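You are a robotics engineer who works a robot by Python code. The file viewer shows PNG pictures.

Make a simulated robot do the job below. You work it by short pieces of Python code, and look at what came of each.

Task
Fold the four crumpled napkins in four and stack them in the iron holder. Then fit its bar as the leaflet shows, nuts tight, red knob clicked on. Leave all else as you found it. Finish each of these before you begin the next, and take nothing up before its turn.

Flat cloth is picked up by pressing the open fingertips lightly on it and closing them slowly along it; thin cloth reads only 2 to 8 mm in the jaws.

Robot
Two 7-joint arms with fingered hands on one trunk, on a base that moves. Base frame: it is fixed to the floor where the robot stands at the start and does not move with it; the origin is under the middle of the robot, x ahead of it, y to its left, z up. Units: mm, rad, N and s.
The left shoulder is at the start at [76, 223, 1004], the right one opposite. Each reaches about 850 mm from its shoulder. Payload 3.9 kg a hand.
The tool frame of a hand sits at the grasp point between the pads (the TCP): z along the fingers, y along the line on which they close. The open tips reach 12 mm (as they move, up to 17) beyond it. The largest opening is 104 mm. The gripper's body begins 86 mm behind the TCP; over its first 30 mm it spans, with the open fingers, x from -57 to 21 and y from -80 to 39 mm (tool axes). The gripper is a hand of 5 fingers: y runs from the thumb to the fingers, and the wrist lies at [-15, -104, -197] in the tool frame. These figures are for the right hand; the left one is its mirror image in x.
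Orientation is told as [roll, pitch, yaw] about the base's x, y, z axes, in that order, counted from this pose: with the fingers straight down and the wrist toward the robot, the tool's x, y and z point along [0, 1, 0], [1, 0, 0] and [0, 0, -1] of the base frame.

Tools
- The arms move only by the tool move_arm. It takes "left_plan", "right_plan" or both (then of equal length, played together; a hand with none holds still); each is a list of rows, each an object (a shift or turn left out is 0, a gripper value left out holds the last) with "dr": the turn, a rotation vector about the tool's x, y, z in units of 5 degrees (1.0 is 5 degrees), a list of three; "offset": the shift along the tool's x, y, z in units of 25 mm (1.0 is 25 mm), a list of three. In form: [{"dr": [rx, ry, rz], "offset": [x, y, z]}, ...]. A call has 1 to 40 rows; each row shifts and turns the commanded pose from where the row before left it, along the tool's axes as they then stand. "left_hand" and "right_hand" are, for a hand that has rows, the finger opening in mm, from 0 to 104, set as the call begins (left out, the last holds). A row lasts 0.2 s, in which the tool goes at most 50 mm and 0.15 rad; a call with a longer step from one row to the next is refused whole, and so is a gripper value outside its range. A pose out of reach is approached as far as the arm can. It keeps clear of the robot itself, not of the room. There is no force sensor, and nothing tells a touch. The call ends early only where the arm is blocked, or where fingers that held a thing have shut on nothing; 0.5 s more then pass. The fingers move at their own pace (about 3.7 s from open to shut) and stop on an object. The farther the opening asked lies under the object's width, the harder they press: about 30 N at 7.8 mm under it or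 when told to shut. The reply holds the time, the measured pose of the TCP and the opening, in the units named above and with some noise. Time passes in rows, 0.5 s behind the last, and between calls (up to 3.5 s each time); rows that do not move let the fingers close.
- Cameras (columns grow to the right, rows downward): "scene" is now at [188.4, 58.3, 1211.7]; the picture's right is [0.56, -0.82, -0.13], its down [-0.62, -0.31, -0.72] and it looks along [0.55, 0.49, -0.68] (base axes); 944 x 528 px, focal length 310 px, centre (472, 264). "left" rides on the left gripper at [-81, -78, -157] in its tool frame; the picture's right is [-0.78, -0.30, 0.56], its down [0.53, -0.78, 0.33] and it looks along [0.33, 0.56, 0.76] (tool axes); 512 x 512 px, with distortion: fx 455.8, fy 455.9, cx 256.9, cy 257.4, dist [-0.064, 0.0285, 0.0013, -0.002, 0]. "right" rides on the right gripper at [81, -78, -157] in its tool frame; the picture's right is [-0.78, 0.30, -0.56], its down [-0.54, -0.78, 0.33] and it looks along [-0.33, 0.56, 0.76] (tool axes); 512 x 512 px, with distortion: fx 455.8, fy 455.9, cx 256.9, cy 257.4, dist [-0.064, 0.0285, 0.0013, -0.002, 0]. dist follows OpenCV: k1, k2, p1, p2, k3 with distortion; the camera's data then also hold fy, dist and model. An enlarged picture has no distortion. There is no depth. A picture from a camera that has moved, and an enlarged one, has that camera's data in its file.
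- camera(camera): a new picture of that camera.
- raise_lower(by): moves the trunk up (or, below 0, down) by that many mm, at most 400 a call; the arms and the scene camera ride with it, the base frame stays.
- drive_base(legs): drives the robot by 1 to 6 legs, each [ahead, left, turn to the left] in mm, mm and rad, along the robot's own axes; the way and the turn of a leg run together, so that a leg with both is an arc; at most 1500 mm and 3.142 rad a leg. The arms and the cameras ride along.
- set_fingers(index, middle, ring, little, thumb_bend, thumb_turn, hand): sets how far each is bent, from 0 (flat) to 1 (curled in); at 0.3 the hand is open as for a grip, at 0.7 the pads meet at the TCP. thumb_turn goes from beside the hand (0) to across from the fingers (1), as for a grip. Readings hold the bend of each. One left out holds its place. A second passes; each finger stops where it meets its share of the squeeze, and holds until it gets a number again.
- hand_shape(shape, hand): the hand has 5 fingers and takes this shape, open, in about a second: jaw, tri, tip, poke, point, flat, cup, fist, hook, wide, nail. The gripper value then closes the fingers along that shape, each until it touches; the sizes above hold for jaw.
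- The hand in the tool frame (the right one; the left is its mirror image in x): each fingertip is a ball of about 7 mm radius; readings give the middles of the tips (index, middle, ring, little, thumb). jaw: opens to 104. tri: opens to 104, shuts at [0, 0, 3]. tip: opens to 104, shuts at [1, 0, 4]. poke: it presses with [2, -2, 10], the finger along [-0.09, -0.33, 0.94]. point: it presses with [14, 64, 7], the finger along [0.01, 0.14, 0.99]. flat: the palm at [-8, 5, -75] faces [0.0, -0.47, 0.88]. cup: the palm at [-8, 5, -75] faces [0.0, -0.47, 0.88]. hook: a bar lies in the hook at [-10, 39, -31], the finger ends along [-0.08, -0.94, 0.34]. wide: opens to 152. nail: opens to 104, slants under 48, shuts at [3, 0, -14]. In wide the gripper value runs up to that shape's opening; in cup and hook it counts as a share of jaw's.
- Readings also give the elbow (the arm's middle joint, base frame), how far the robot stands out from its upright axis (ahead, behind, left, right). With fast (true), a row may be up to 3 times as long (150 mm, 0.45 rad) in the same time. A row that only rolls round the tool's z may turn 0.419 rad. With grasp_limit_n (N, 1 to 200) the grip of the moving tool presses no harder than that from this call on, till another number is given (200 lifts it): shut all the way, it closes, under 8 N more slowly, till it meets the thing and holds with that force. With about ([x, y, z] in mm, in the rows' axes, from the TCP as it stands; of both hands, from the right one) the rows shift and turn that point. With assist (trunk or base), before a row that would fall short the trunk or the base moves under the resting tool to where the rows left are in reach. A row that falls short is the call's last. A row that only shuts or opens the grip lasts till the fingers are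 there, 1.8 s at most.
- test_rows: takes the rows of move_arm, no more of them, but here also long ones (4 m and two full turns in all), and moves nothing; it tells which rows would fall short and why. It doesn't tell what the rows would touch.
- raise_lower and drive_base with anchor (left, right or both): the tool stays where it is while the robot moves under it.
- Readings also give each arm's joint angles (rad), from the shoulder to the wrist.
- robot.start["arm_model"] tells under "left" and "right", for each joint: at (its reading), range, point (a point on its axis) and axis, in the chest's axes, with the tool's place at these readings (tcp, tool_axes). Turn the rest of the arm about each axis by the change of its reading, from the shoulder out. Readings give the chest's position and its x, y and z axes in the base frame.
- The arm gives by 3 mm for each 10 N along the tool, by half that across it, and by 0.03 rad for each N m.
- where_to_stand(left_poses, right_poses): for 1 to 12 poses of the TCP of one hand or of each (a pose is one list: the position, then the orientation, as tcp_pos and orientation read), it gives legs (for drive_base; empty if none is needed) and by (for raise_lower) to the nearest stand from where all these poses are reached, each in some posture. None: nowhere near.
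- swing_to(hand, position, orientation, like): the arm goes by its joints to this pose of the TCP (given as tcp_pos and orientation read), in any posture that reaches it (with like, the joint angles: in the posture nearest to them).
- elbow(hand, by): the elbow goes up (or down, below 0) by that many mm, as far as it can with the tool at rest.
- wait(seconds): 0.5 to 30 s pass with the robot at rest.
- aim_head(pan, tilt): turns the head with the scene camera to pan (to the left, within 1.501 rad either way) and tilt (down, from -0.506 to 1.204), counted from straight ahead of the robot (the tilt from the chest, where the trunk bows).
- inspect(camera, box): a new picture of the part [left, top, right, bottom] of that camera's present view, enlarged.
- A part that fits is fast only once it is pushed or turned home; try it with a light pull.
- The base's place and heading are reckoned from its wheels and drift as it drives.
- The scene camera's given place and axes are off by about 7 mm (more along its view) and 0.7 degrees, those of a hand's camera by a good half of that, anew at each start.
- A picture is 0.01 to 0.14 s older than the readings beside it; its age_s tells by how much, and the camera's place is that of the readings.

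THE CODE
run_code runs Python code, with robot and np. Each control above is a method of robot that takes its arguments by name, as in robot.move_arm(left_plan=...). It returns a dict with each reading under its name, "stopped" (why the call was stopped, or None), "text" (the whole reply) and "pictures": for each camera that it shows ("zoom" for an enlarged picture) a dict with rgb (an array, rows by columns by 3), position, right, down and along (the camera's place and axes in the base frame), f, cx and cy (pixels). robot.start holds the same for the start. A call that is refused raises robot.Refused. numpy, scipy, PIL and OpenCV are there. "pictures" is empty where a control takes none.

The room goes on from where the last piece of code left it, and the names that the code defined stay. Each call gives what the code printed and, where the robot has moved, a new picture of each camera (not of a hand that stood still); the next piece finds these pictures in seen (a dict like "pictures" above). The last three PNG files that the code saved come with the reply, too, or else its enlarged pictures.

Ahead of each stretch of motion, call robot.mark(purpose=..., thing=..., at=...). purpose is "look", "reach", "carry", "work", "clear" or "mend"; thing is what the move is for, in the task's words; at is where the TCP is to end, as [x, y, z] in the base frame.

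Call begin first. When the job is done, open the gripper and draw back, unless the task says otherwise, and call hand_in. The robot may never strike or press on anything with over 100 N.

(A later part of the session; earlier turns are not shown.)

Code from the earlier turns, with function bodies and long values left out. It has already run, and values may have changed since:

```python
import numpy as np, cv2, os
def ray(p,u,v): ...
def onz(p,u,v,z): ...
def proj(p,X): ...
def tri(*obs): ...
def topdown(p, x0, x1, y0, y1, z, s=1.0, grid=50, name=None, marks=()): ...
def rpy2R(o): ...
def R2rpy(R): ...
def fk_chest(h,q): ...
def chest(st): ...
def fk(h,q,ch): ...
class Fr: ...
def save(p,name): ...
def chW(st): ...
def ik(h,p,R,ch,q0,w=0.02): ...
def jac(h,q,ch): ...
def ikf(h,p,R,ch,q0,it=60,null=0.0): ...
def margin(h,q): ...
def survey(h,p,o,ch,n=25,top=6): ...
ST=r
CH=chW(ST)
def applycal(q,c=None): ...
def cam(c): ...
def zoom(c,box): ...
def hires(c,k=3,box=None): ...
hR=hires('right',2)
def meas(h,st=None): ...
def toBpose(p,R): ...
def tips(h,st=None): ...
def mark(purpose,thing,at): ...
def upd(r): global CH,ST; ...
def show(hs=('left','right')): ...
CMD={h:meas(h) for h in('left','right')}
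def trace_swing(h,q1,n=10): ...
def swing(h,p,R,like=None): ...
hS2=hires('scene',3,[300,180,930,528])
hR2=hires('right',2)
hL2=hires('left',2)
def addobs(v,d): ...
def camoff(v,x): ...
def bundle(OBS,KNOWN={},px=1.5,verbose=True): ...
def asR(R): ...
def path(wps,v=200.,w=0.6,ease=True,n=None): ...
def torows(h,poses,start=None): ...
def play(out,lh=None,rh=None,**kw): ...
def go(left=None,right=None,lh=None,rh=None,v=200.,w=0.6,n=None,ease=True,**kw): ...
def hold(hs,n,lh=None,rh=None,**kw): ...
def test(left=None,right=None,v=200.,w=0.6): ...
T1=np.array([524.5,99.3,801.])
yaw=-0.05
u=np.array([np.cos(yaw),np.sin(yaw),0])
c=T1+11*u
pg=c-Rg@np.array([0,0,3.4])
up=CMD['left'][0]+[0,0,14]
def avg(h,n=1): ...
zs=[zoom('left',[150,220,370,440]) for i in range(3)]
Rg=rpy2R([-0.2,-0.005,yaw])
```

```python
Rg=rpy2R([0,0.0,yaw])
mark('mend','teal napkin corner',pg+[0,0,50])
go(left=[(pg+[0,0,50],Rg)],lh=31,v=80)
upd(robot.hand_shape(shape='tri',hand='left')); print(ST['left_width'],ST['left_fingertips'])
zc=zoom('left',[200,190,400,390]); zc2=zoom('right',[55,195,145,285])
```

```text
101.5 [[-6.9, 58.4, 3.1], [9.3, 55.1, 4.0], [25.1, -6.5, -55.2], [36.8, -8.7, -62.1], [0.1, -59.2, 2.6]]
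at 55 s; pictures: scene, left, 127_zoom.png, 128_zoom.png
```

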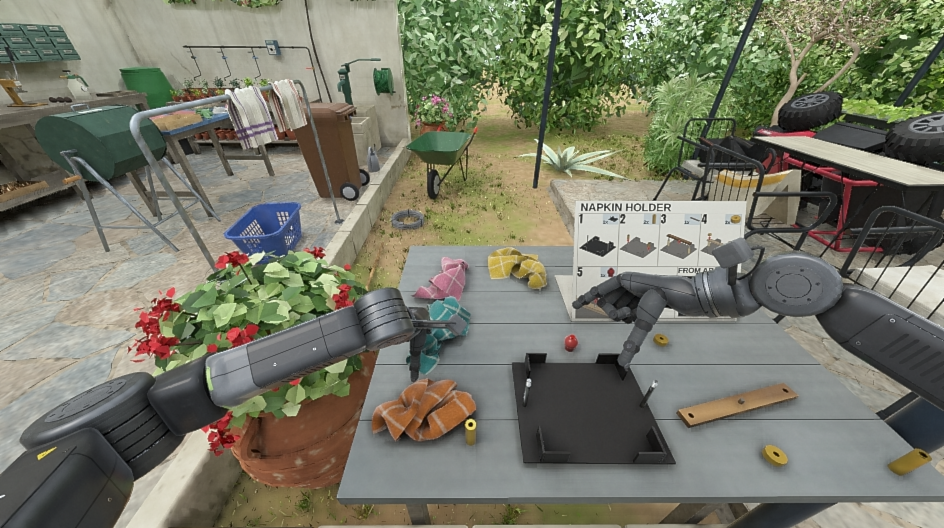

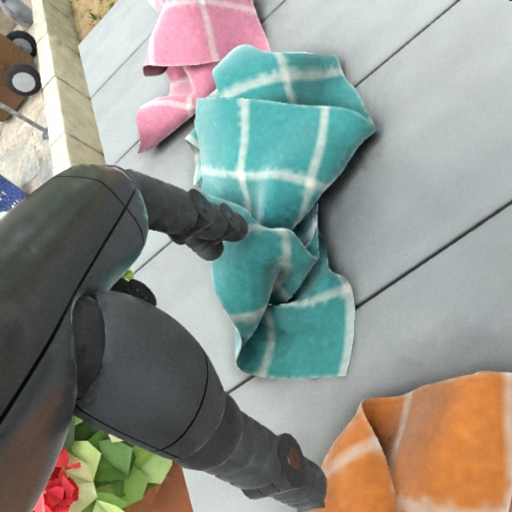

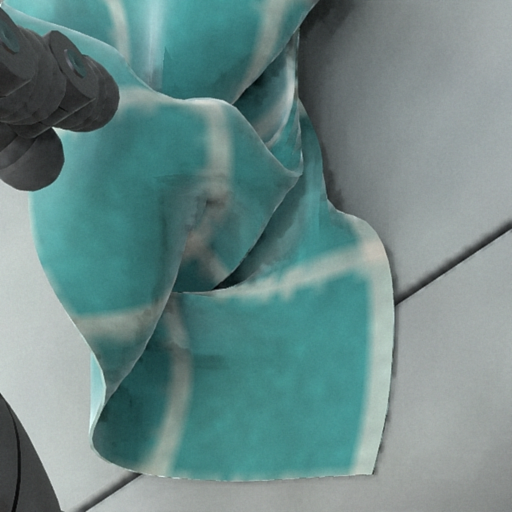

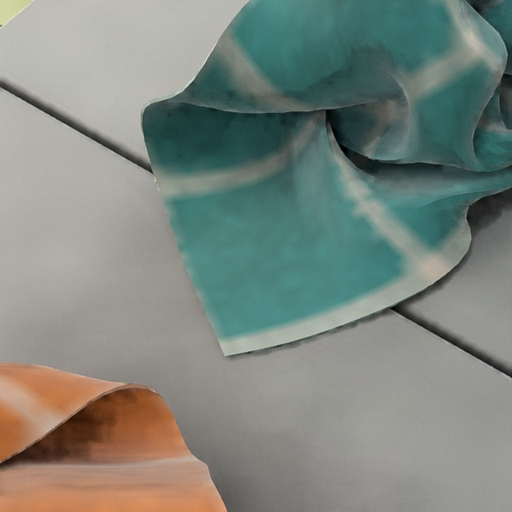

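```python
T1,e=tri((zc,373,474),(zc2,224,355)); print(T1,e)
for a,b in [((177,296),(326,110)),((378,255),(428,267)),((162,474),(165,188)),((93,440),(146,106)),((238,288),(375,160))]: print(tri((zc,*a),(zc2,*b)))
topdown(zc,500,620,30,170,801,6,10,'a.png');
```

```text
[520.53   89.672 800.724] [0.3, 0.3]
(array([572.133, 107.532, 813.629]), [0.5, 0.5])
(array([557.142,  66.352, 804.926]), [0.2, 0.2])
(array([543.716, 131.962, 802.884]), [0.1, 0.1])
(array([550.222, 134.546, 821.241]), [0.2, 0.2])
(array([572.069,  98.223, 802.47 ]), [1.1, 1.1])
at 55 s; pictures: a.png
```

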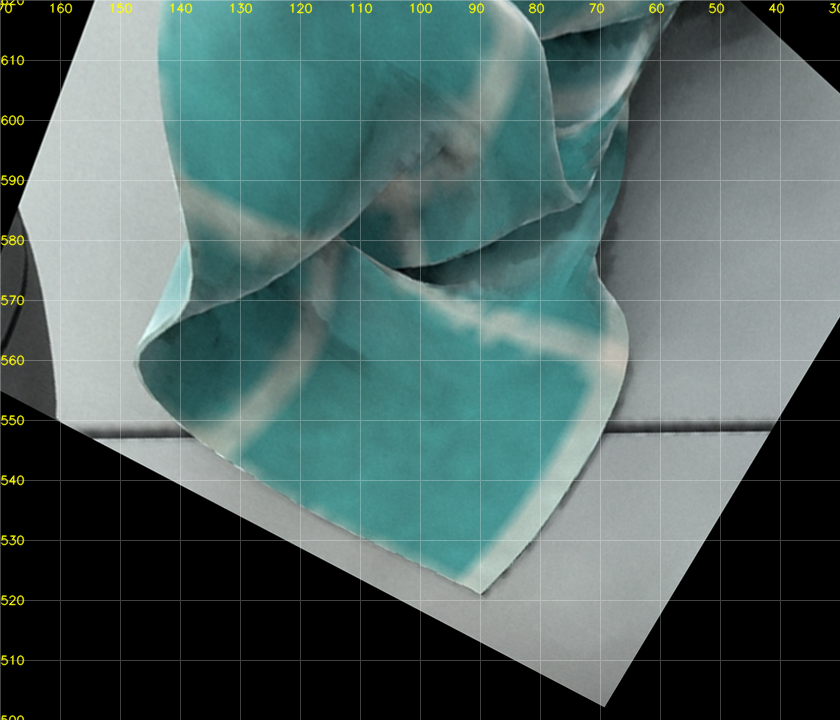

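```python
yaw=0.17; u=np.array([np.cos(yaw),np.sin(yaw),0]); Rg=rpy2R([0,0,yaw])
c=T1+25.5*u; c[2]=809.5
pg=c+[0,0,3.5]
mark('reach','teal napkin corner',pg)
go(left=[(pg+[-6,0,45],Rg),(pg+[-3,0,25],Rg),(pg+[0,0,7],Rg)],lh=23,n=14,grasp_limit_n=15)
show(['left']); print(ST['left_fingertips'],ST['left_bend']); print(tips('left')[[0,1,4]])
z1=zoom('left',[150,220,370,440]); z2=zoom('right',[55,195,145,285])
```

```text
left p [545.5  93.9 819.6] rpy [0.002 0.002 0.165] err [-0.2 -0.1 -0.4] [ 0.002  0.002 -0.005] w 22.7 q [ 1.12  0.48 -1.29  1.68  0.5  -1.46  1.3 ] elb [ 291.  357. 1005.]
[[-9.1, 19.0, 3.9], [8.5, 18.3, 3.5], [24.3, -7.6, -55.3], [35.9, -7.9, -61.0], [-0.1, -18.8, 3.2]] [0.61, 0.61, 0.95, 0.96, 0.61, 1.0]
[[565.736  88.067 815.644]
 [562.156 105.312 816.08 ]
 [526.973  90.735 816.437]]
at 58 s; pictures: scene, left, 131_zoom.png, 132_zoom.png
```

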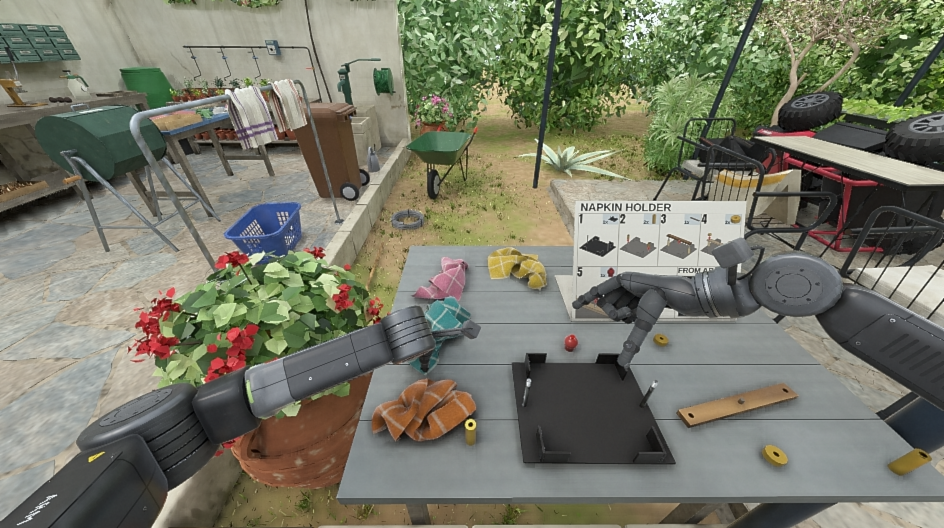

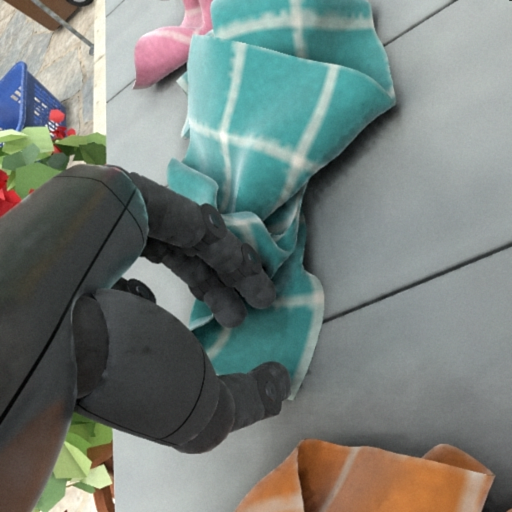

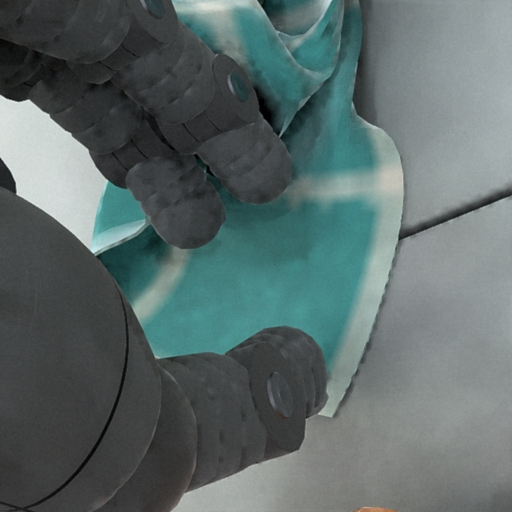

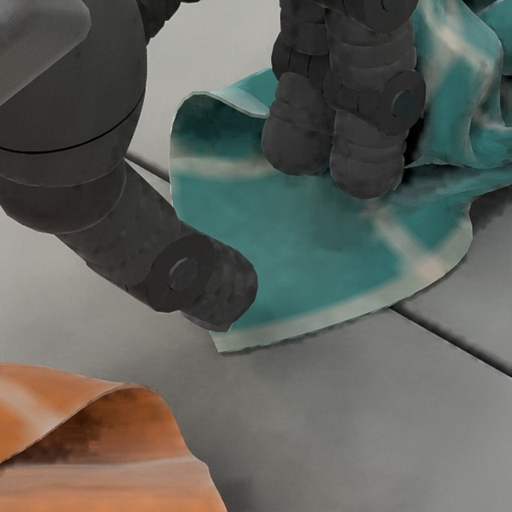

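```python
go(left=[(pg+[0,0,-3.3],Rg)],v=30)
show(['left']); print(tips('left')[[0,1,4]])
go(left=[(pg+[0,0,-3.3]+3*u,Rg)],lh=12.5,n=3)
show(['left']); print(ST['left_fingertips'],ST['left_bend']); print(tips('left')[[0,1,4]])
z1=zoom('left',[150,220,370,440]); z2=zoom('right',[55,195,145,285])
```

```text
left p [545.5  92.8 812.8] rpy [ 0.002 -0.003  0.165] err [-0.2 -1.2  3.1] [ 0.002 -0.003 -0.005] w 22.7 q [ 1.11  0.47 -1.31  1.66  0.49 -1.44  1.31] elb [ 291.  356. 1005.]
[[564.536  88.168 809.039]
 [562.17  104.197 809.372]
 [526.986  89.619 809.543]]
left p [547.8  93.5 811.4] rpy [ 0.    -0.002  0.172] err [-0.8 -1.   1.7] [ 0.    -0.002  0.002] w 8.6 q [ 1.11  0.47 -1.31  1.65  0.49 -1.44  1.31] elb [ 292.  354. 1004.]
[[-8.0, 8.2, 2.3], [8.3, 8.0, 2.1], [24.8, -6.7, -63.2], [34.9, -7.1, -68.5], [-1.1, -5.3, 0.7]] [0.71, 0.7, 1.0, 1.0, 0.67, 1.0]
[[557.223  87.022 809.116]
 [554.236 103.047 809.316]
 [542.738  91.509 810.689]]
at 63 s; pictures: scene, left, 136_zoom.png, 137_zoom.png
```

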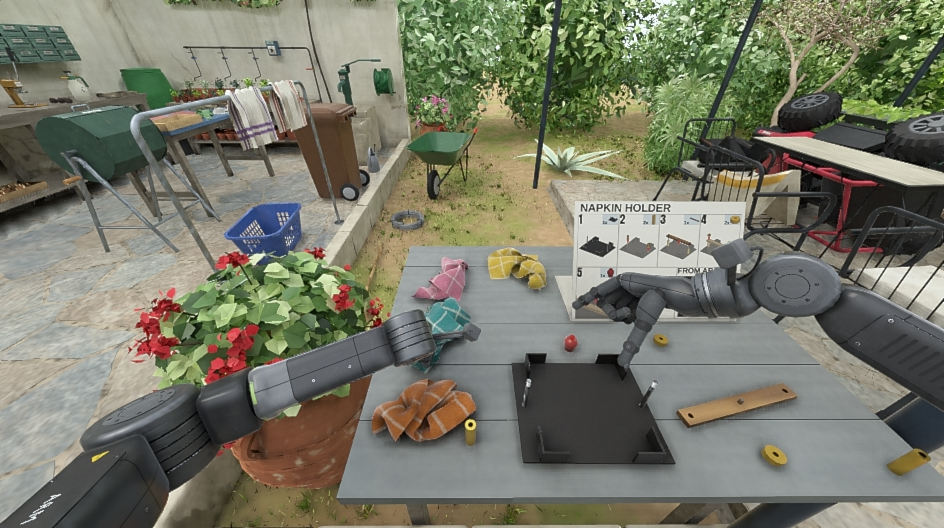

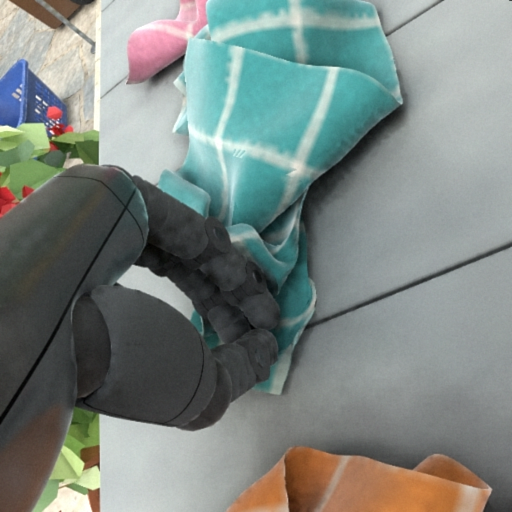

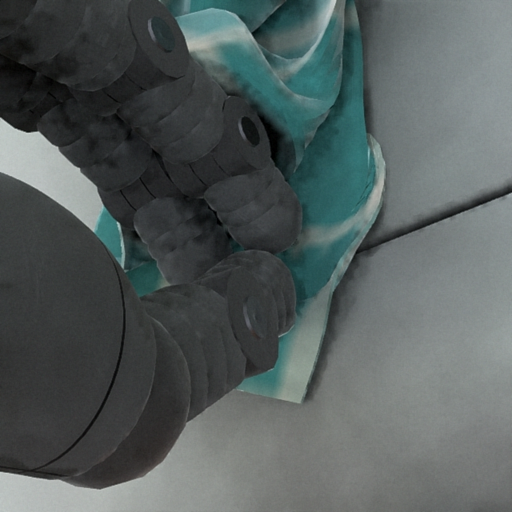

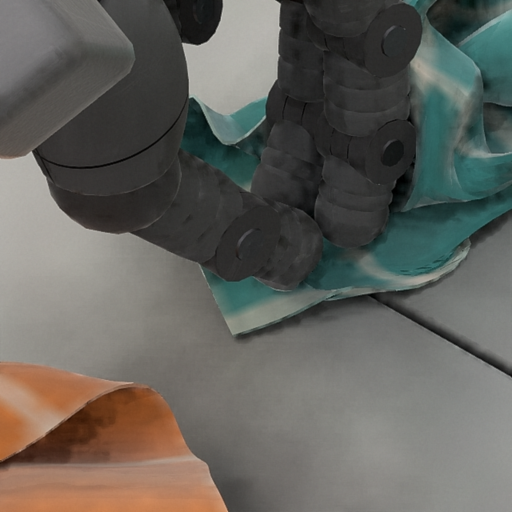

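```python
z0=zoom('right',[80,215,140,275])
hold(['left'],3,lh=0)
show(['left']); print(ST['left_fingertips'],ST['left_bend'])
mark('carry','teal napkin',CMD['left'][0]+[0,0,30])
go(left=[(CMD['left'][0]+[0,0,30],Rg)],v=40)
show(['left']); print(ST['left_fingertips'],ST['left_bend']); print(tips('left')[[0,1,4]])
z1=zoom('left',[150,220,370,440]); z2=zoom('right',[45,180,145,280])
```

```text
left p [548.3  94.2 812. ] rpy [-0.    -0.003  0.174] err [-0.3 -0.3  2.3] [ 0.001 -0.003  0.004] w 0.4 q [ 1.11  0.47 -1.31  1.65  0.49 -1.44  1.31] elb [ 292.  355. 1005.]
[[-9.3, 4.6, 2.6], [8.9, 4.9, 2.3], [24.9, -6.1, -63.7], [37.1, -5.6, -70.5], [-1.2, -0.8, 1.1]] [0.71, 0.71, 1.0, 1.0, 0.73, 1.0]
left p [548.4  94.1 840.2] rpy [0.002 0.    0.172] err [-0.2 -0.4  0.5] [0.002 0.    0.002] w 0.0 q [ 1.15  0.48 -1.28  1.69  0.53 -1.5   1.29] elb [ 296.  357. 1015.]
[[-9.3, 4.6, 2.6], [8.9, 4.9, 2.3], [24.8, -4.6, -66.4], [37.1, -4.7, -71.1], [-1.2, -0.8, 1.1]] [0.71, 0.71, 1.0, 1.0, 0.73, 1.0]
[[554.512  85.727 837.581]
 [551.692 103.709 837.918]
 [547.806  92.78  839.098]]
at 68 s; pictures: scene, left, 139_zoom.png, 142_zoom.png, 143_zoom.png
```

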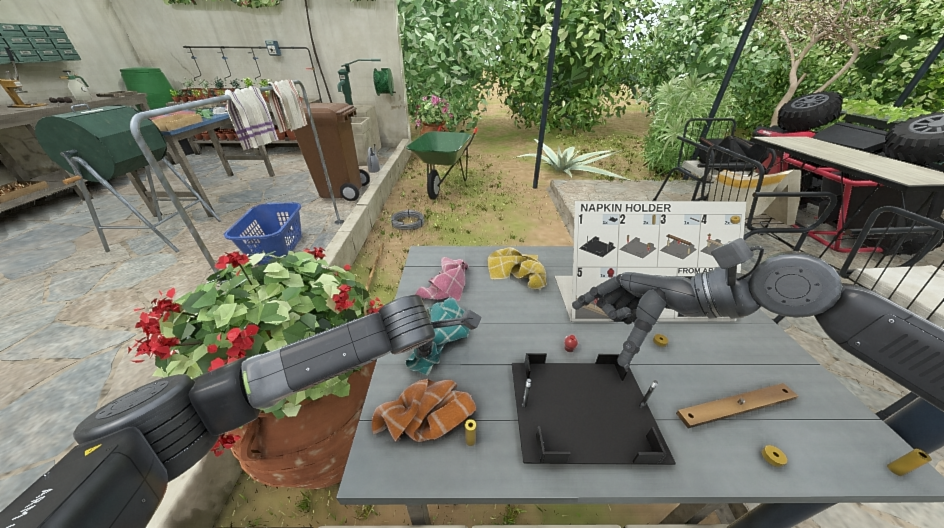

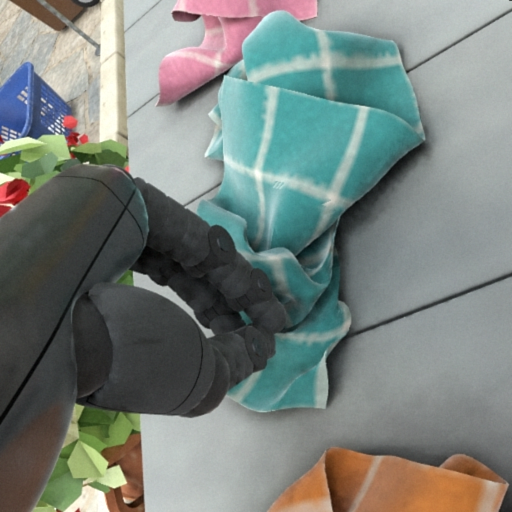

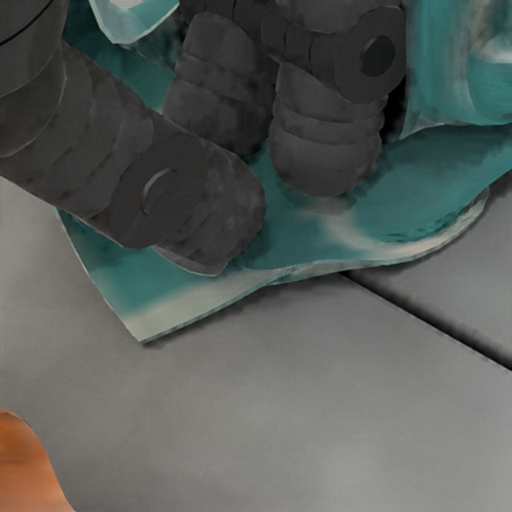

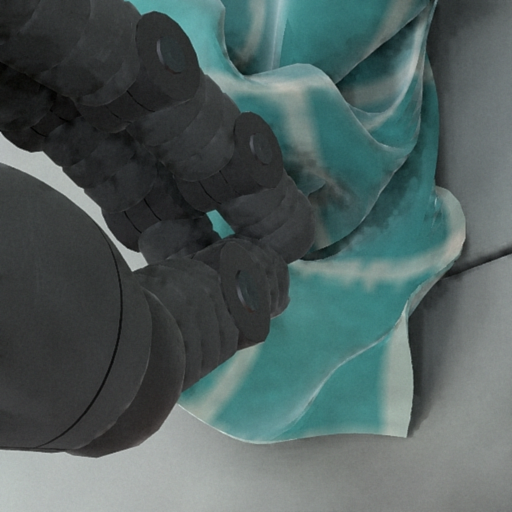

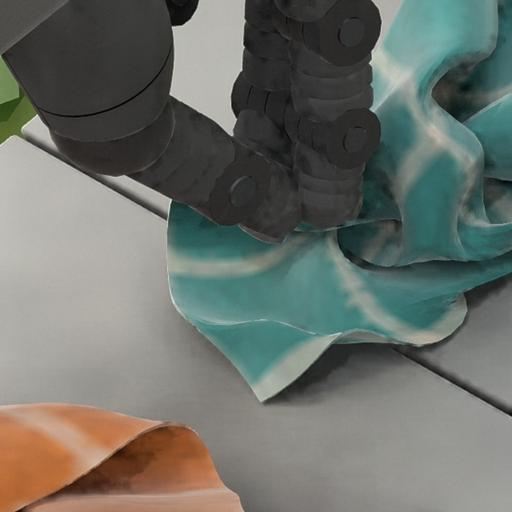

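```python
for nm,a,b in [('corner',(407,436),(262,402)),('ridge R end',(405,315),(335,335)),('ridge L end',(272,440),(178,312)),('stripe R',(445,258),(418,335)),('flap low',(318,252),(375,262))]: print(nm,tri((z1,*a),(z2,*b)))
z3=zoom('scene',[385,330,475,385])
topdown(z2,490,620,30,170,803,6,10,'a.png'); save(z3,'b.png')
```

```text
corner (array([520.979,  88.637, 798.532]), [0.1, 0.1])
ridge R end (array([539.668,  77.973, 810.404]), [0.8, 0.8])
ridge L end (array([523.867, 110.228, 814.128]), [0.7, 0.7])
stripe R (array([552.806,  71.026, 799.239]), [0.6, 0.6])
flap low (array([567.727, 104.155, 789.525]), [0.5, 0.5])
at 70 s; pictures: a.png, b.png
```

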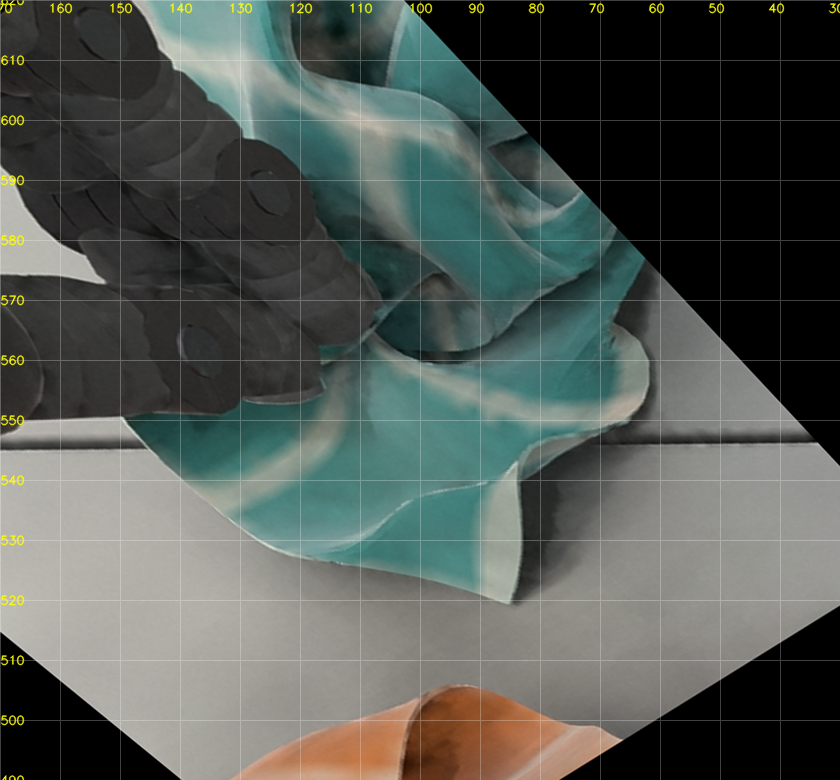

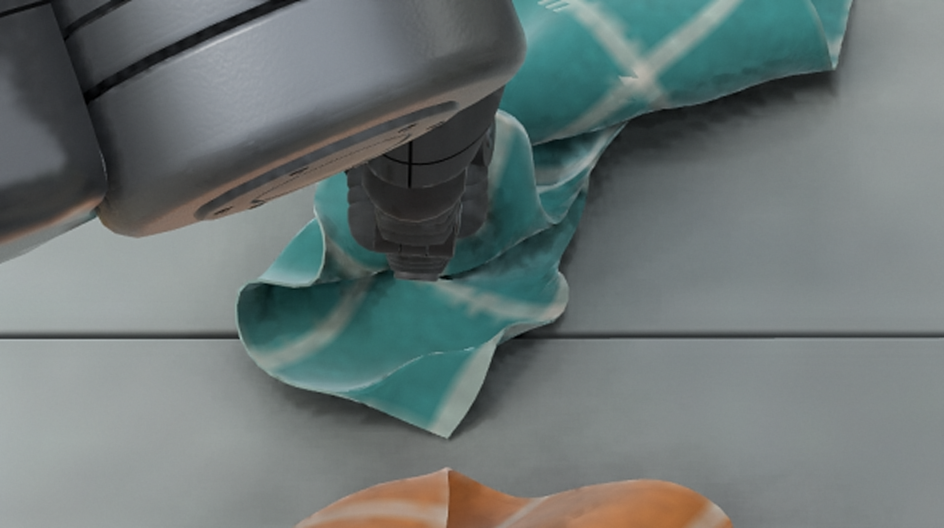

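```python
yaw=0.22; u=np.array([np.cos(yaw),np.sin(yaw),0]); Rg=rpy2R([0,-0.01,yaw])
pg=np.array([533,93,812.6])
mark('mend','teal napkin corner',pg)
go(left=[(pg+[2,0,30],Rg)],lh=31,n=5,grasp_limit_n=10)
go(left=[(pg,Rg)],v=40)
show(['left']); print(ST['left_fingertips'],ST['left_bend']); print(tips('left')[[0,1,4]])
z1=zoom('left',[150,220,370,440]); z2=zoom('right',[55,195,145,285])
```

```text
left p [532.7  92.4 813.1] rpy [ 0.004 -0.009  0.216] err [-0.3 -0.6  0.5] [ 0.004  0.002 -0.004] w 31.3 q [ 1.11  0.48 -1.32  1.72  0.47 -1.51  1.39] elb [ 290.  356. 1001.]
[[-8.7, 21.6, 3.8], [8.3, 23.2, 4.2], [25.4, -6.9, -55.5], [36.0, -8.0, -62.2], [-0.5, -23.5, 4.0]] [0.58, 0.58, 0.95, 0.96, 0.58, 1.0]
[[555.716  88.559 809.46 ]
 [553.638 105.508 809.142]
 [509.91   86.903 808.887]]
at 73 s; pictures: scene, left, 148_zoom.png, 149_zoom.png
```

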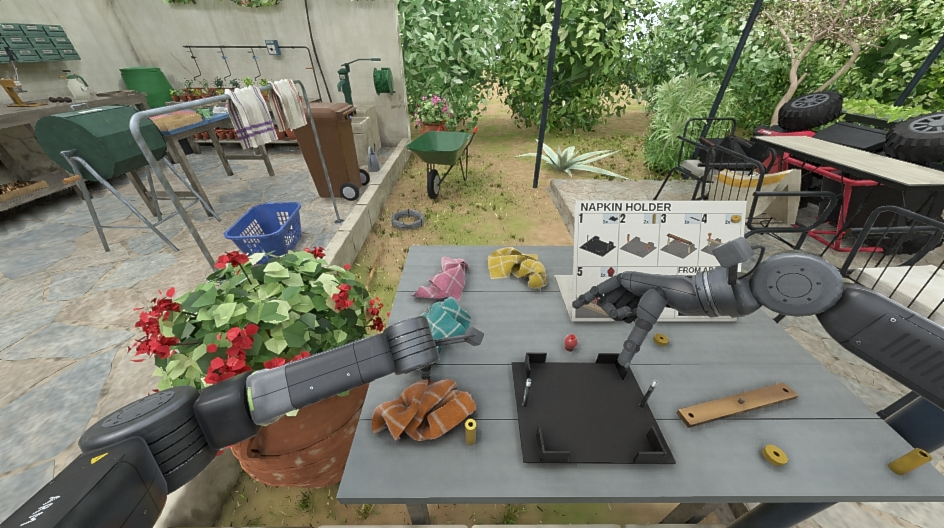

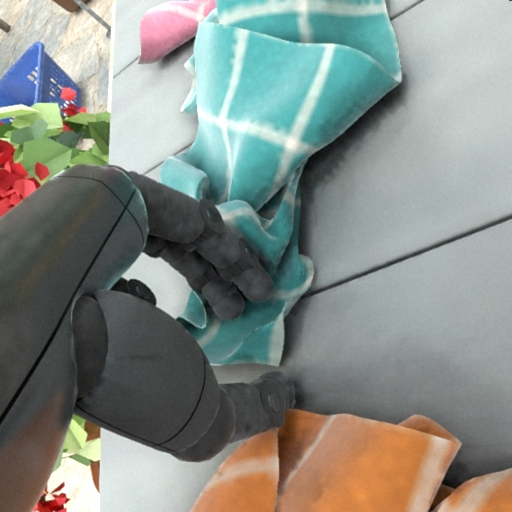

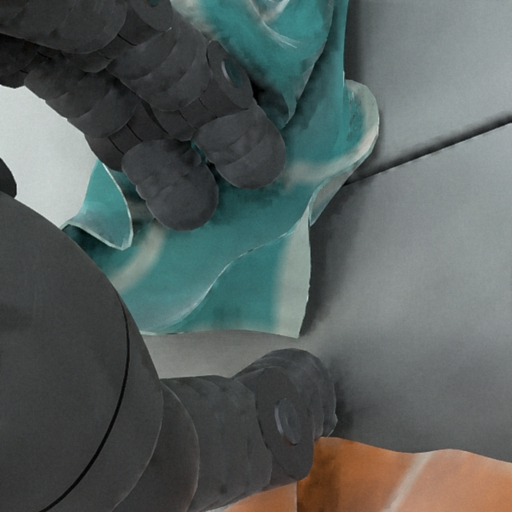

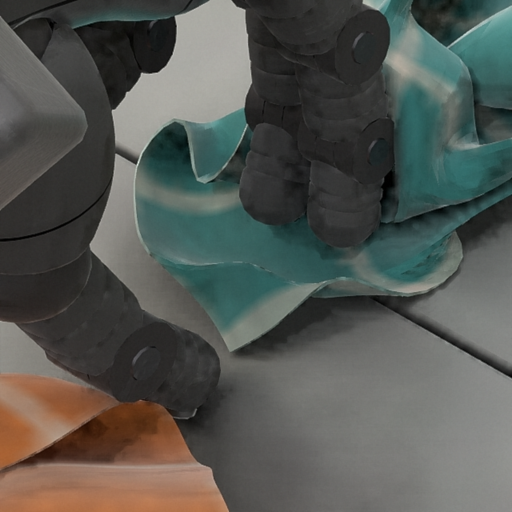

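```python
Rg2=rpy2R([0,-0.07,yaw])
go(left=[(pg+[0,0,-2.0],Rg2)],lh=0,n=6,ease=False)
show(['left']); print(ST['left_fingertips'],ST['left_bend']); print(tips('left')[[0,1,4]])
z1=zoom('left',[200,270,340,410]); z2=zoom('right',[70,215,140,285])
```

```text
left p [531.9  91.  815. ] rpy [-0.003 -0.063  0.219] err [-1.1 -2.   4.4] [-0.004  0.006 -0.001] w 0.0 q [ 1.09  0.48 -1.33  1.75  0.4  -1.51  1.42] elb [287. 357. 998.]
[[-10.3, 2.1, 5.3], [7.9, 2.0, 5.7], [25.4, -6.9, -55.5], [36.0, -8.0, -62.2], [0.8, -12.0, 4.6]] [0.7, 0.7, 0.95, 0.96, 0.7, 1.0]
[[536.473  81.496 809.874]
 [532.45   99.245 809.414]
 [520.284  89.267 809.651]]
at 77 s; pictures: scene, left, 152_zoom.png, 153_zoom.png
```

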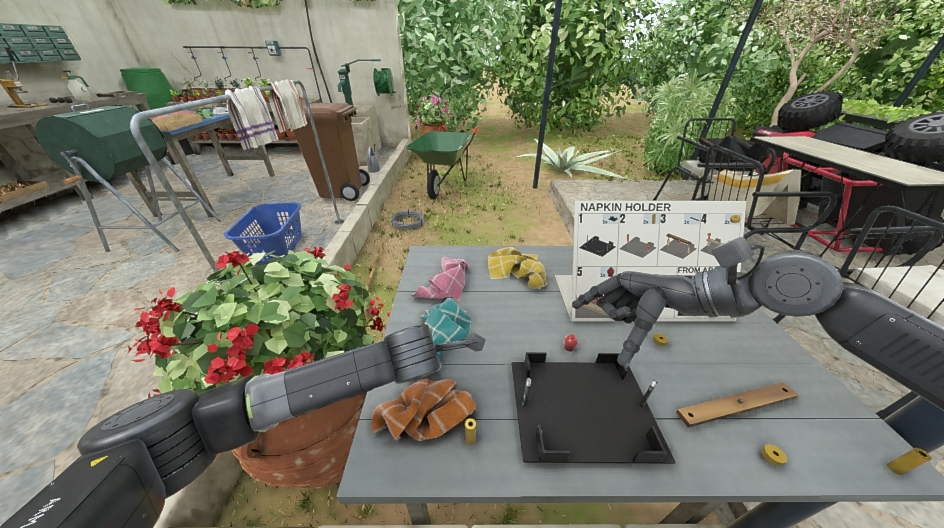

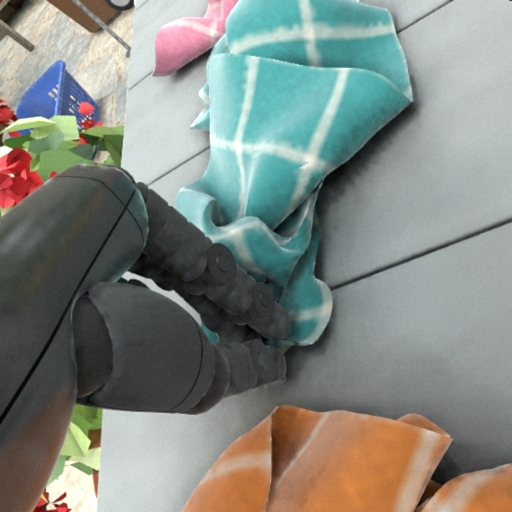

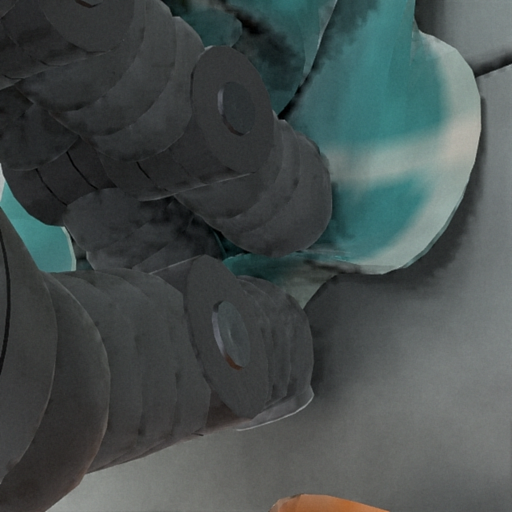

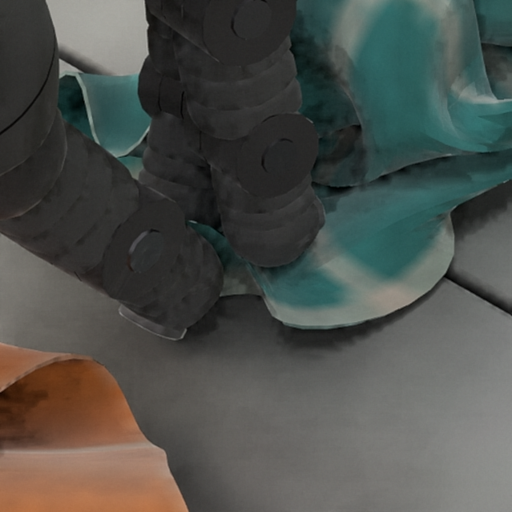

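```python
mark('carry','teal napkin',pg+[0,0,45])
go(left=[(pg+[0,0,3],Rg2)],n=3)
print(ST['left_width'],ST['left_fingertips'],ST['left_bend'])
go(left=[(pg+[8,0,45],Rg2)],v=45)
show(['left']); print(ST['left_fingertips'],ST['left_bend']); print(tips('left')[[0,1,4]])
z1=zoom('left',[150,220,370,440]); z2=zoom('right',[25,160,145,280])
```

```text
0.0 [[-7.7, 0.8, 2.9], [10.5, 1.8, 4.7], [24.5, -4.5, -64.8], [35.5, -6.5, -69.3], [2.1, -10.3, 2.8]] [0.71, 0.71, 1.0, 1.0, 0.7, 1.0]
left p [540.2  92.  857.8] rpy [ 0.    -0.065  0.219] err [-0.8 -1.   0.2] [-0.001  0.005 -0.001] w 0.0 q [ 1.16  0.48 -1.28  1.77  0.47 -1.58  1.37] elb [ 297.  357. 1015.]
[[-7.8, 0.1, 2.2], [10.5, 1.8, 4.7], [25.4, -4.4, -65.2], [37.7, -6.3, -70.9], [2.1, -10.3, 2.8]] [0.71, 0.71, 1.0, 1.0, 0.7, 1.0]
[[542.114  84.488 855.611]
 [539.953 102.755 853.227]
 [529.871  91.905 854.337]]
at 80 s; pictures: scene, left, 157_zoom.png, 158_zoom.png
```

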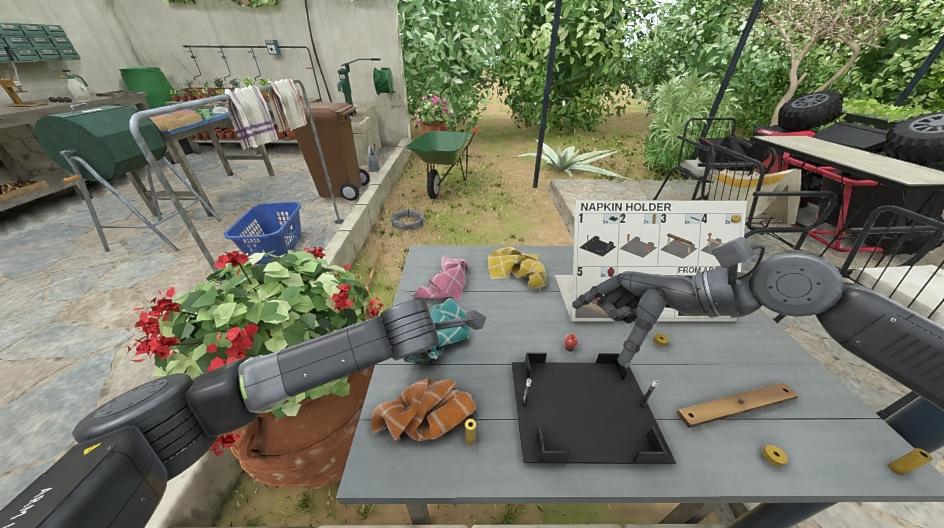

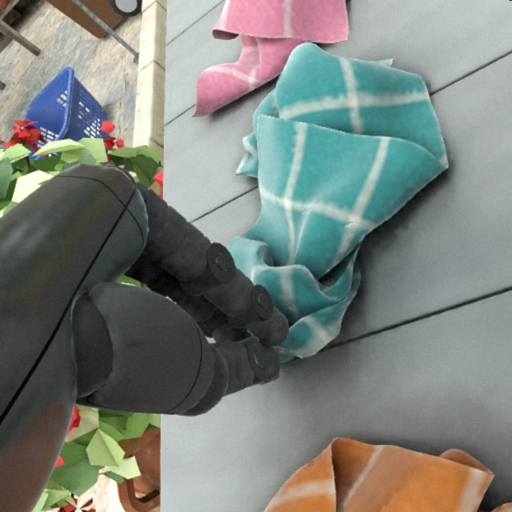

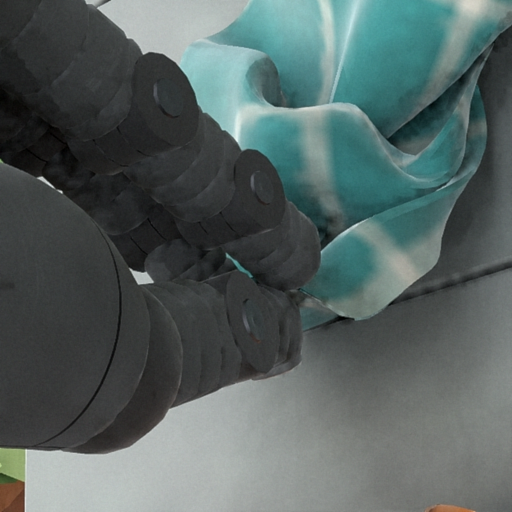

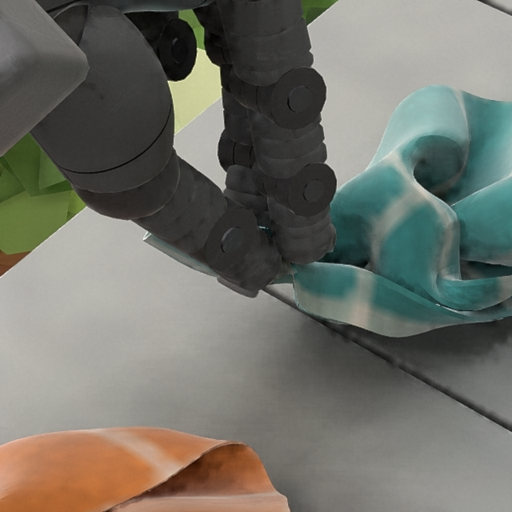

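```python
pH=np.array([570,40,1215.]); RH=rpy2R([-0.6,-0.25,0.0])
wp=[([600,75,980],rpy2R([-0.2,-0.15,0.15])),([590,55,1130],rpy2R([-0.45,-0.2,0.05])),(pH,RH)]
test(left=wp,v=130)
mark('work','teal napkin (hang it out)',pH)
go(left=wp,v=130)
show(['left']); print(ST['left_fingertips'])
```

```text
16 rows: every row is in reach
left fingertips at the last pose, as now bent (base frame): [[611.0, 842.0, 1217.0], [614.0, 856.0, 1206.0], [587.0, 904.0, 1253.0], [583.0, 916.0, 1249.0], [602.0, 848.0, 1209.0]]
left p [ 570.2   40.  1214.4] rpy [-0.599 -0.248  0.005] err [ 0.2 -0.  -0.6] [0.001 0.002 0.005] w 0.0 q [ 1.54  0.48 -0.8   1.69  1.02 -1.38  1.14] elb [ 324.  364. 1136.]
[[-7.8, 0.1, 2.2], [10.6, 2.2, 5.5], [25.4, -4.4, -65.2], [37.7, -6.3, -70.9], [1.9, -9.0, 3.5]]
at 86 s; pictures: scene, left
```

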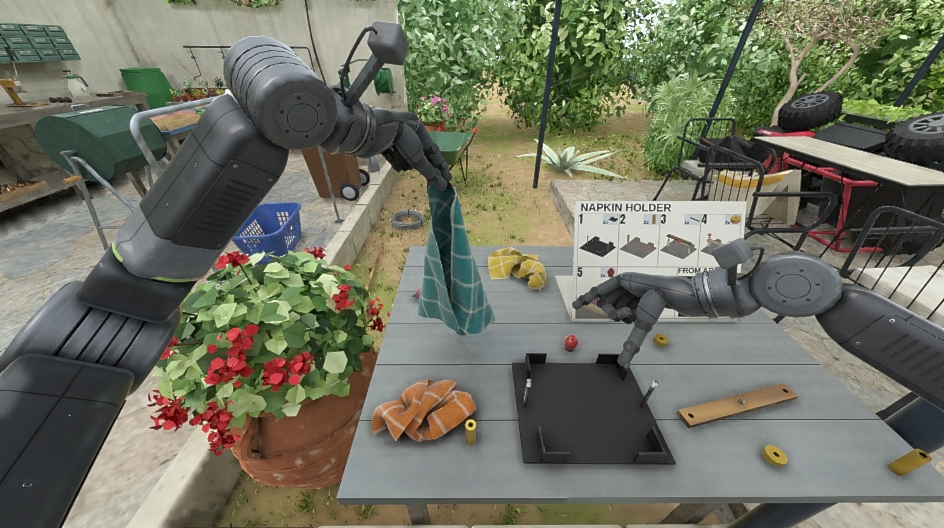

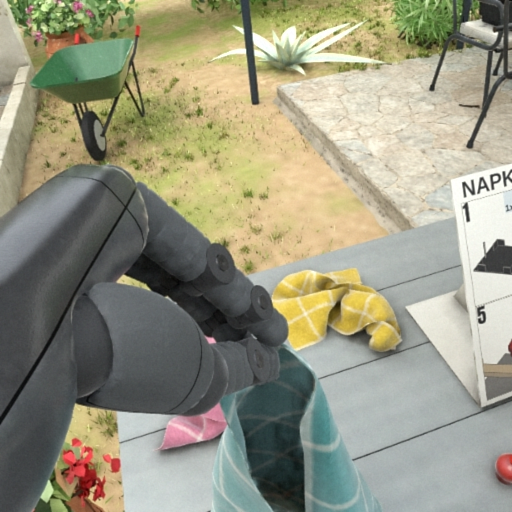

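```python
zs=hires('scene',5,[390,165,530,350]); zr=cam('right'); zr2=hires('right',2,[60,0,420,300])
save(zs,'a.png'); save(zr2,'b.png'); print(zs['rgb'].shape,zr2['rgb'].shape)
```

```text
(921, 944, 3) (600, 723, 3)
at 90 s; pictures: a.png, b.png
```

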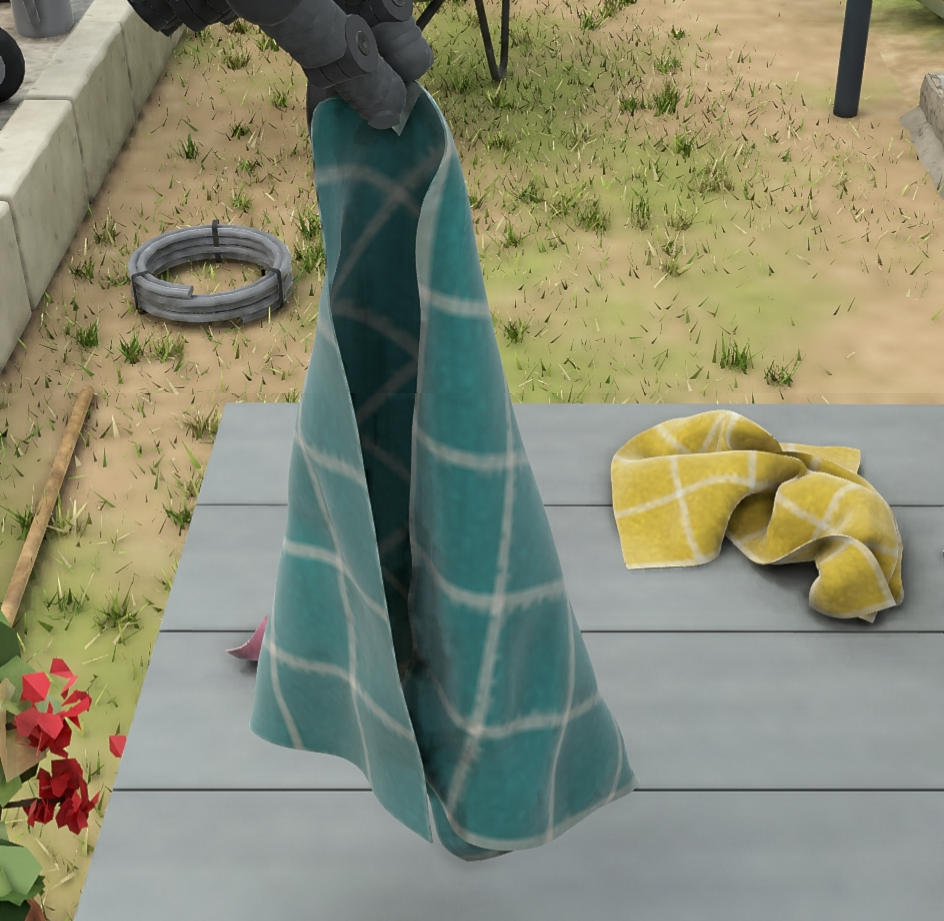

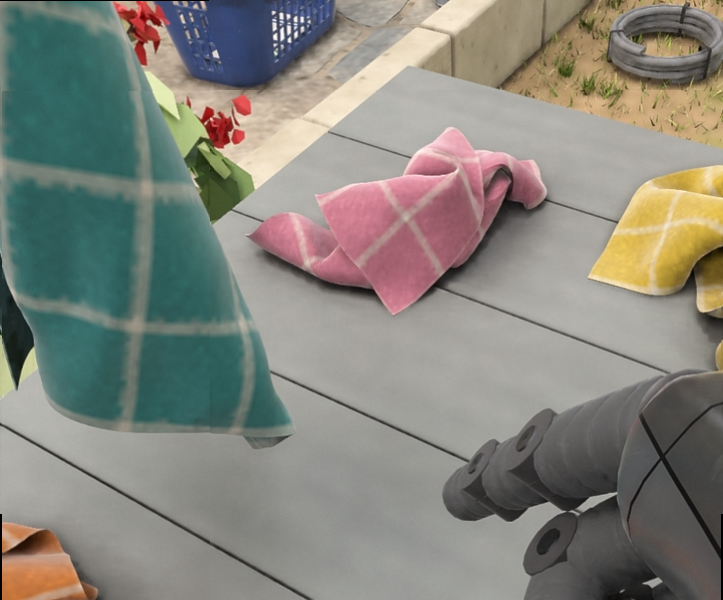

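```python
for nm,a,b in [('D',(433,843),(17,390)),('X1',(477,728),(137,325)),('X2',(490,603),(145,190)),('R',(637,787),(295,431)),('s1',(450,835),(128,427)),('s2',(551,838),(238,432)),('X3',(570,712),(246,325))]:
    X,e=tri((zs,*a),(zr2,*b)); print(nm,X.round(1),e,np.linalg.norm(X-pH).round())
def onsphere(p,u,v,c,r):
    o,d=ray(p,u,v); b=d@(o-c); q=b*b-((o-c)@(o-c)-r*r)
    return [o+d*(-b+s*np.sqrt(max(q,0))) for s in(-1,1)]
zl=zoom('left',[190,330,390,512]); save(zl,'a.png')
zr3=zoom('right',[0,60,170,230]); save(zr3,'b.png')
zs3=zoom('scene',[410,280,510,340]); save(zs3,'c.png')
```

```text
D [503.7  28.9 948.1] [0.2, 0.2] 275.0
X1 [559.3  14.3 949.3] [1.9, 1.9] 267.0
X2 [580.2   9.7 999.6] [1.4, 1.4] 218.0
R [574.2 -51.1 903.4] [0.7, 0.7] 325.0
s1 [542.6  23.9 901.1] [5.8, 5.8] 315.0
s2 [569.7 -14.5 881.6] [2.4, 2.4] 338.0
X3 [585.2 -21.9 939.7] [2.5, 2.5] 283.0
at 93 s; pictures: a.png, b.png, c.png
```

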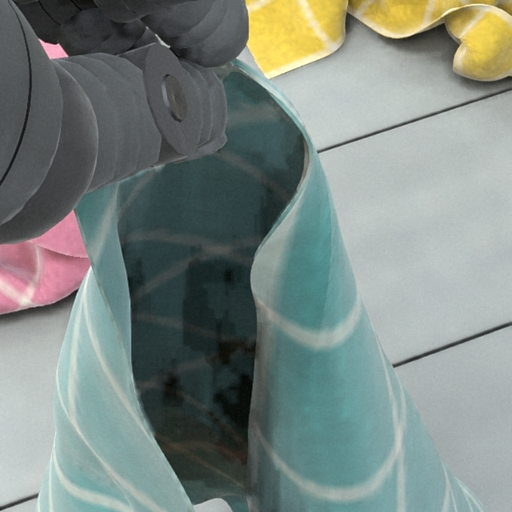

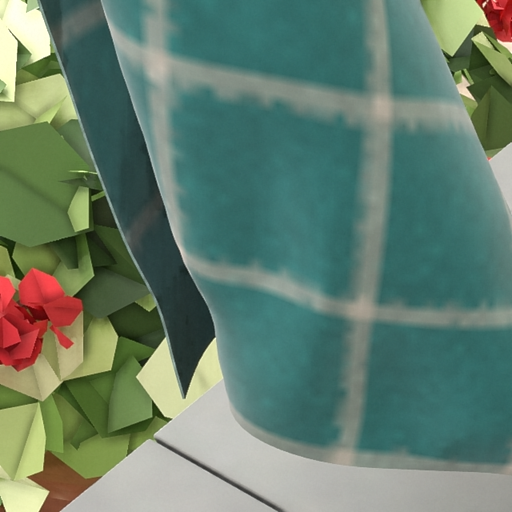

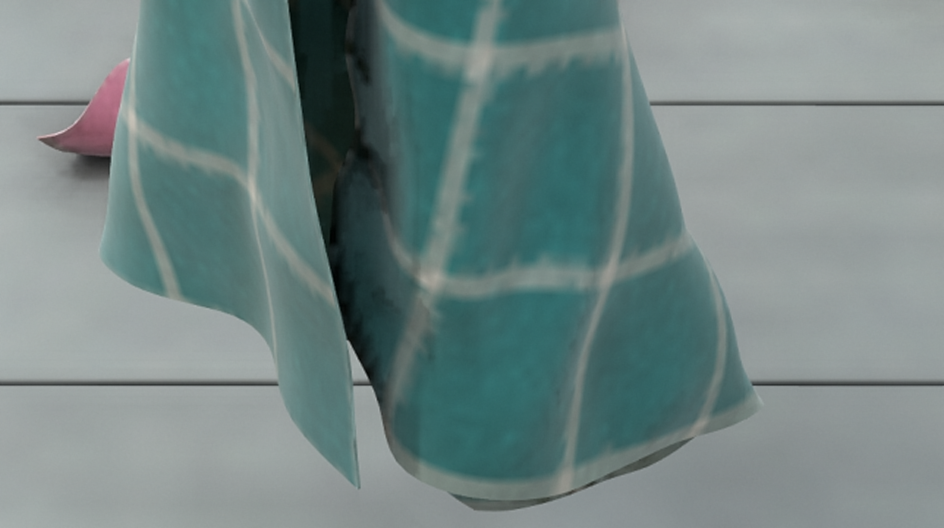

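```python
D=tri((zs,433,843),(zr2,17,390))[0]
print('E1',onsphere(zs,415,738,D,48),onsphere(zs,415,738,pH,229))
print('F1',onsphere(zs,372,790,D,48),onsphere(zs,372,790,pH,279))
print('X',onsphere(zs,352,680,D,68),onsphere(zs,352,680,pH,234))
print('E1 tri',tri((zs3,335,300),(zr3,128,245)))
hS2=applycal(hS2);hR=applycal(hR);hR2=applycal(hR2);hL2=applycal(hL2)
print('petal',tri((hS2,268,404),(hR,156,190),(hR2,364,108)), tri((hS2,235,432),(hR,100,205)),tri((hS2,228,378),(hR,120,140)))
print('flower2',tri((hS2,15,550),(hR2,20,335)),tri((hS2,48,215),(hR2,258,30)))
```

```text
E1 [array([508.569,  33.845, 995.586]), array([550.306,  38.172, 954.959])] [array([ 352.239,   17.634, 1147.763]), array([510.16 ,  34.01 , 994.038])]
F1 [array([489.22 ,  47.408, 989.934]), array([541.835,  55.074, 935.239])] [array([ 292.578,   18.753, 1194.349]), array([539.076,  54.672, 938.108])]
X [array([ 527.658,   57.071, 1005.156]), array([552.941,  61.006, 982.285])] [array([ 339.741,   27.821, 1175.143]), array([552.604,  60.954, 982.59 ])]
E1 tri (array([512.114,  41.553, 990.118]), [0.2, 0.2])
petal (array([759.25 , 219.455, 818.132]), [53.4, 36.8, 84.3]) (array([831.062, 298.525, 630.434]), [0.4, 0.4]) (array([844.591, 301.292, 694.433]), [2.9, 2.9])
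flower2 (array([589.422, 395.134, 748.841]), [1.8, 1.8]) (array([1016.243,  535.707,  783.646]), [5.0, 5.0])
at 93 s; pictures: none, as the robot has not moved
```

```python
def unit(v): v=np.array(v,float); return v/np.linalg.norm(v)
def frame(z,y):
    z=unit(z); y=np.array(y,float); y=unit(y-z*(y@z)); return np.stack([np.cross(y,z),y,z],1)
az=np.radians(52); RD=frame([np.cos(az)*np.cos(.17),np.sin(az)*np.cos(.17),-np.sin(.17)],[np.sin(az),-np.cos(az),0])
gD=np.array([519,41,960.]); pD=gD-3*RD[:,2]
print(R2rpy(RD))
wp=[(pD-110*RD[:,2]+[0,-30,15],RD),(pD-45*RD[:,2]-4*RD[:,1],RD)]
test(right=wp,v=150)
print(ikf('right',pD,RD,CH,ST['right_joint angles'])[:3])
mark('reach','teal napkin second corner',pD)
upd(robot.hand_shape(shape='tri',hand='right'))
go(right=wp,rh=44,v=[130,90],grasp_limit_n=12)
show(['right']); print(ST['right_fingertips'])
```

```text
[ 1.401  0.    -0.663]
14 rows: every row is in reach
right fingertips at the last pose, as now bent (base frame): [[587.0, 777.0, 968.0], [509.0, 761.0, 967.0], [502.0, 753.0, 953.0], [496.0, 747.0, 943.0], [483.0, 831.0, 968.0]]
(array([ 0.435,  0.211, -0.831,  2.001, -0.496, -0.96 ,  2.289]), np.float64(5.907831958266047e-05), np.float64(9.98779088354901e-08))
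right p [486.6   5.6 968.4] rpy [ 1.4    0.    -0.659] err [-0.2 -0.6  0.3] [-0.001  0.     0.004] w 44.3 q [ 0.46  0.4  -0.91  2.17 -0.47 -1.05  2.41] elb [ 158. -337.  870.]
[[9.7, 28.3, 3.9], [-8.5, 28.6, 4.2], [-24.7, -7.9, -55.3], [-37.0, -9.1, -61.6], [0.2, -31.0, 2.8]]
at 101 s; pictures: scene, right
```

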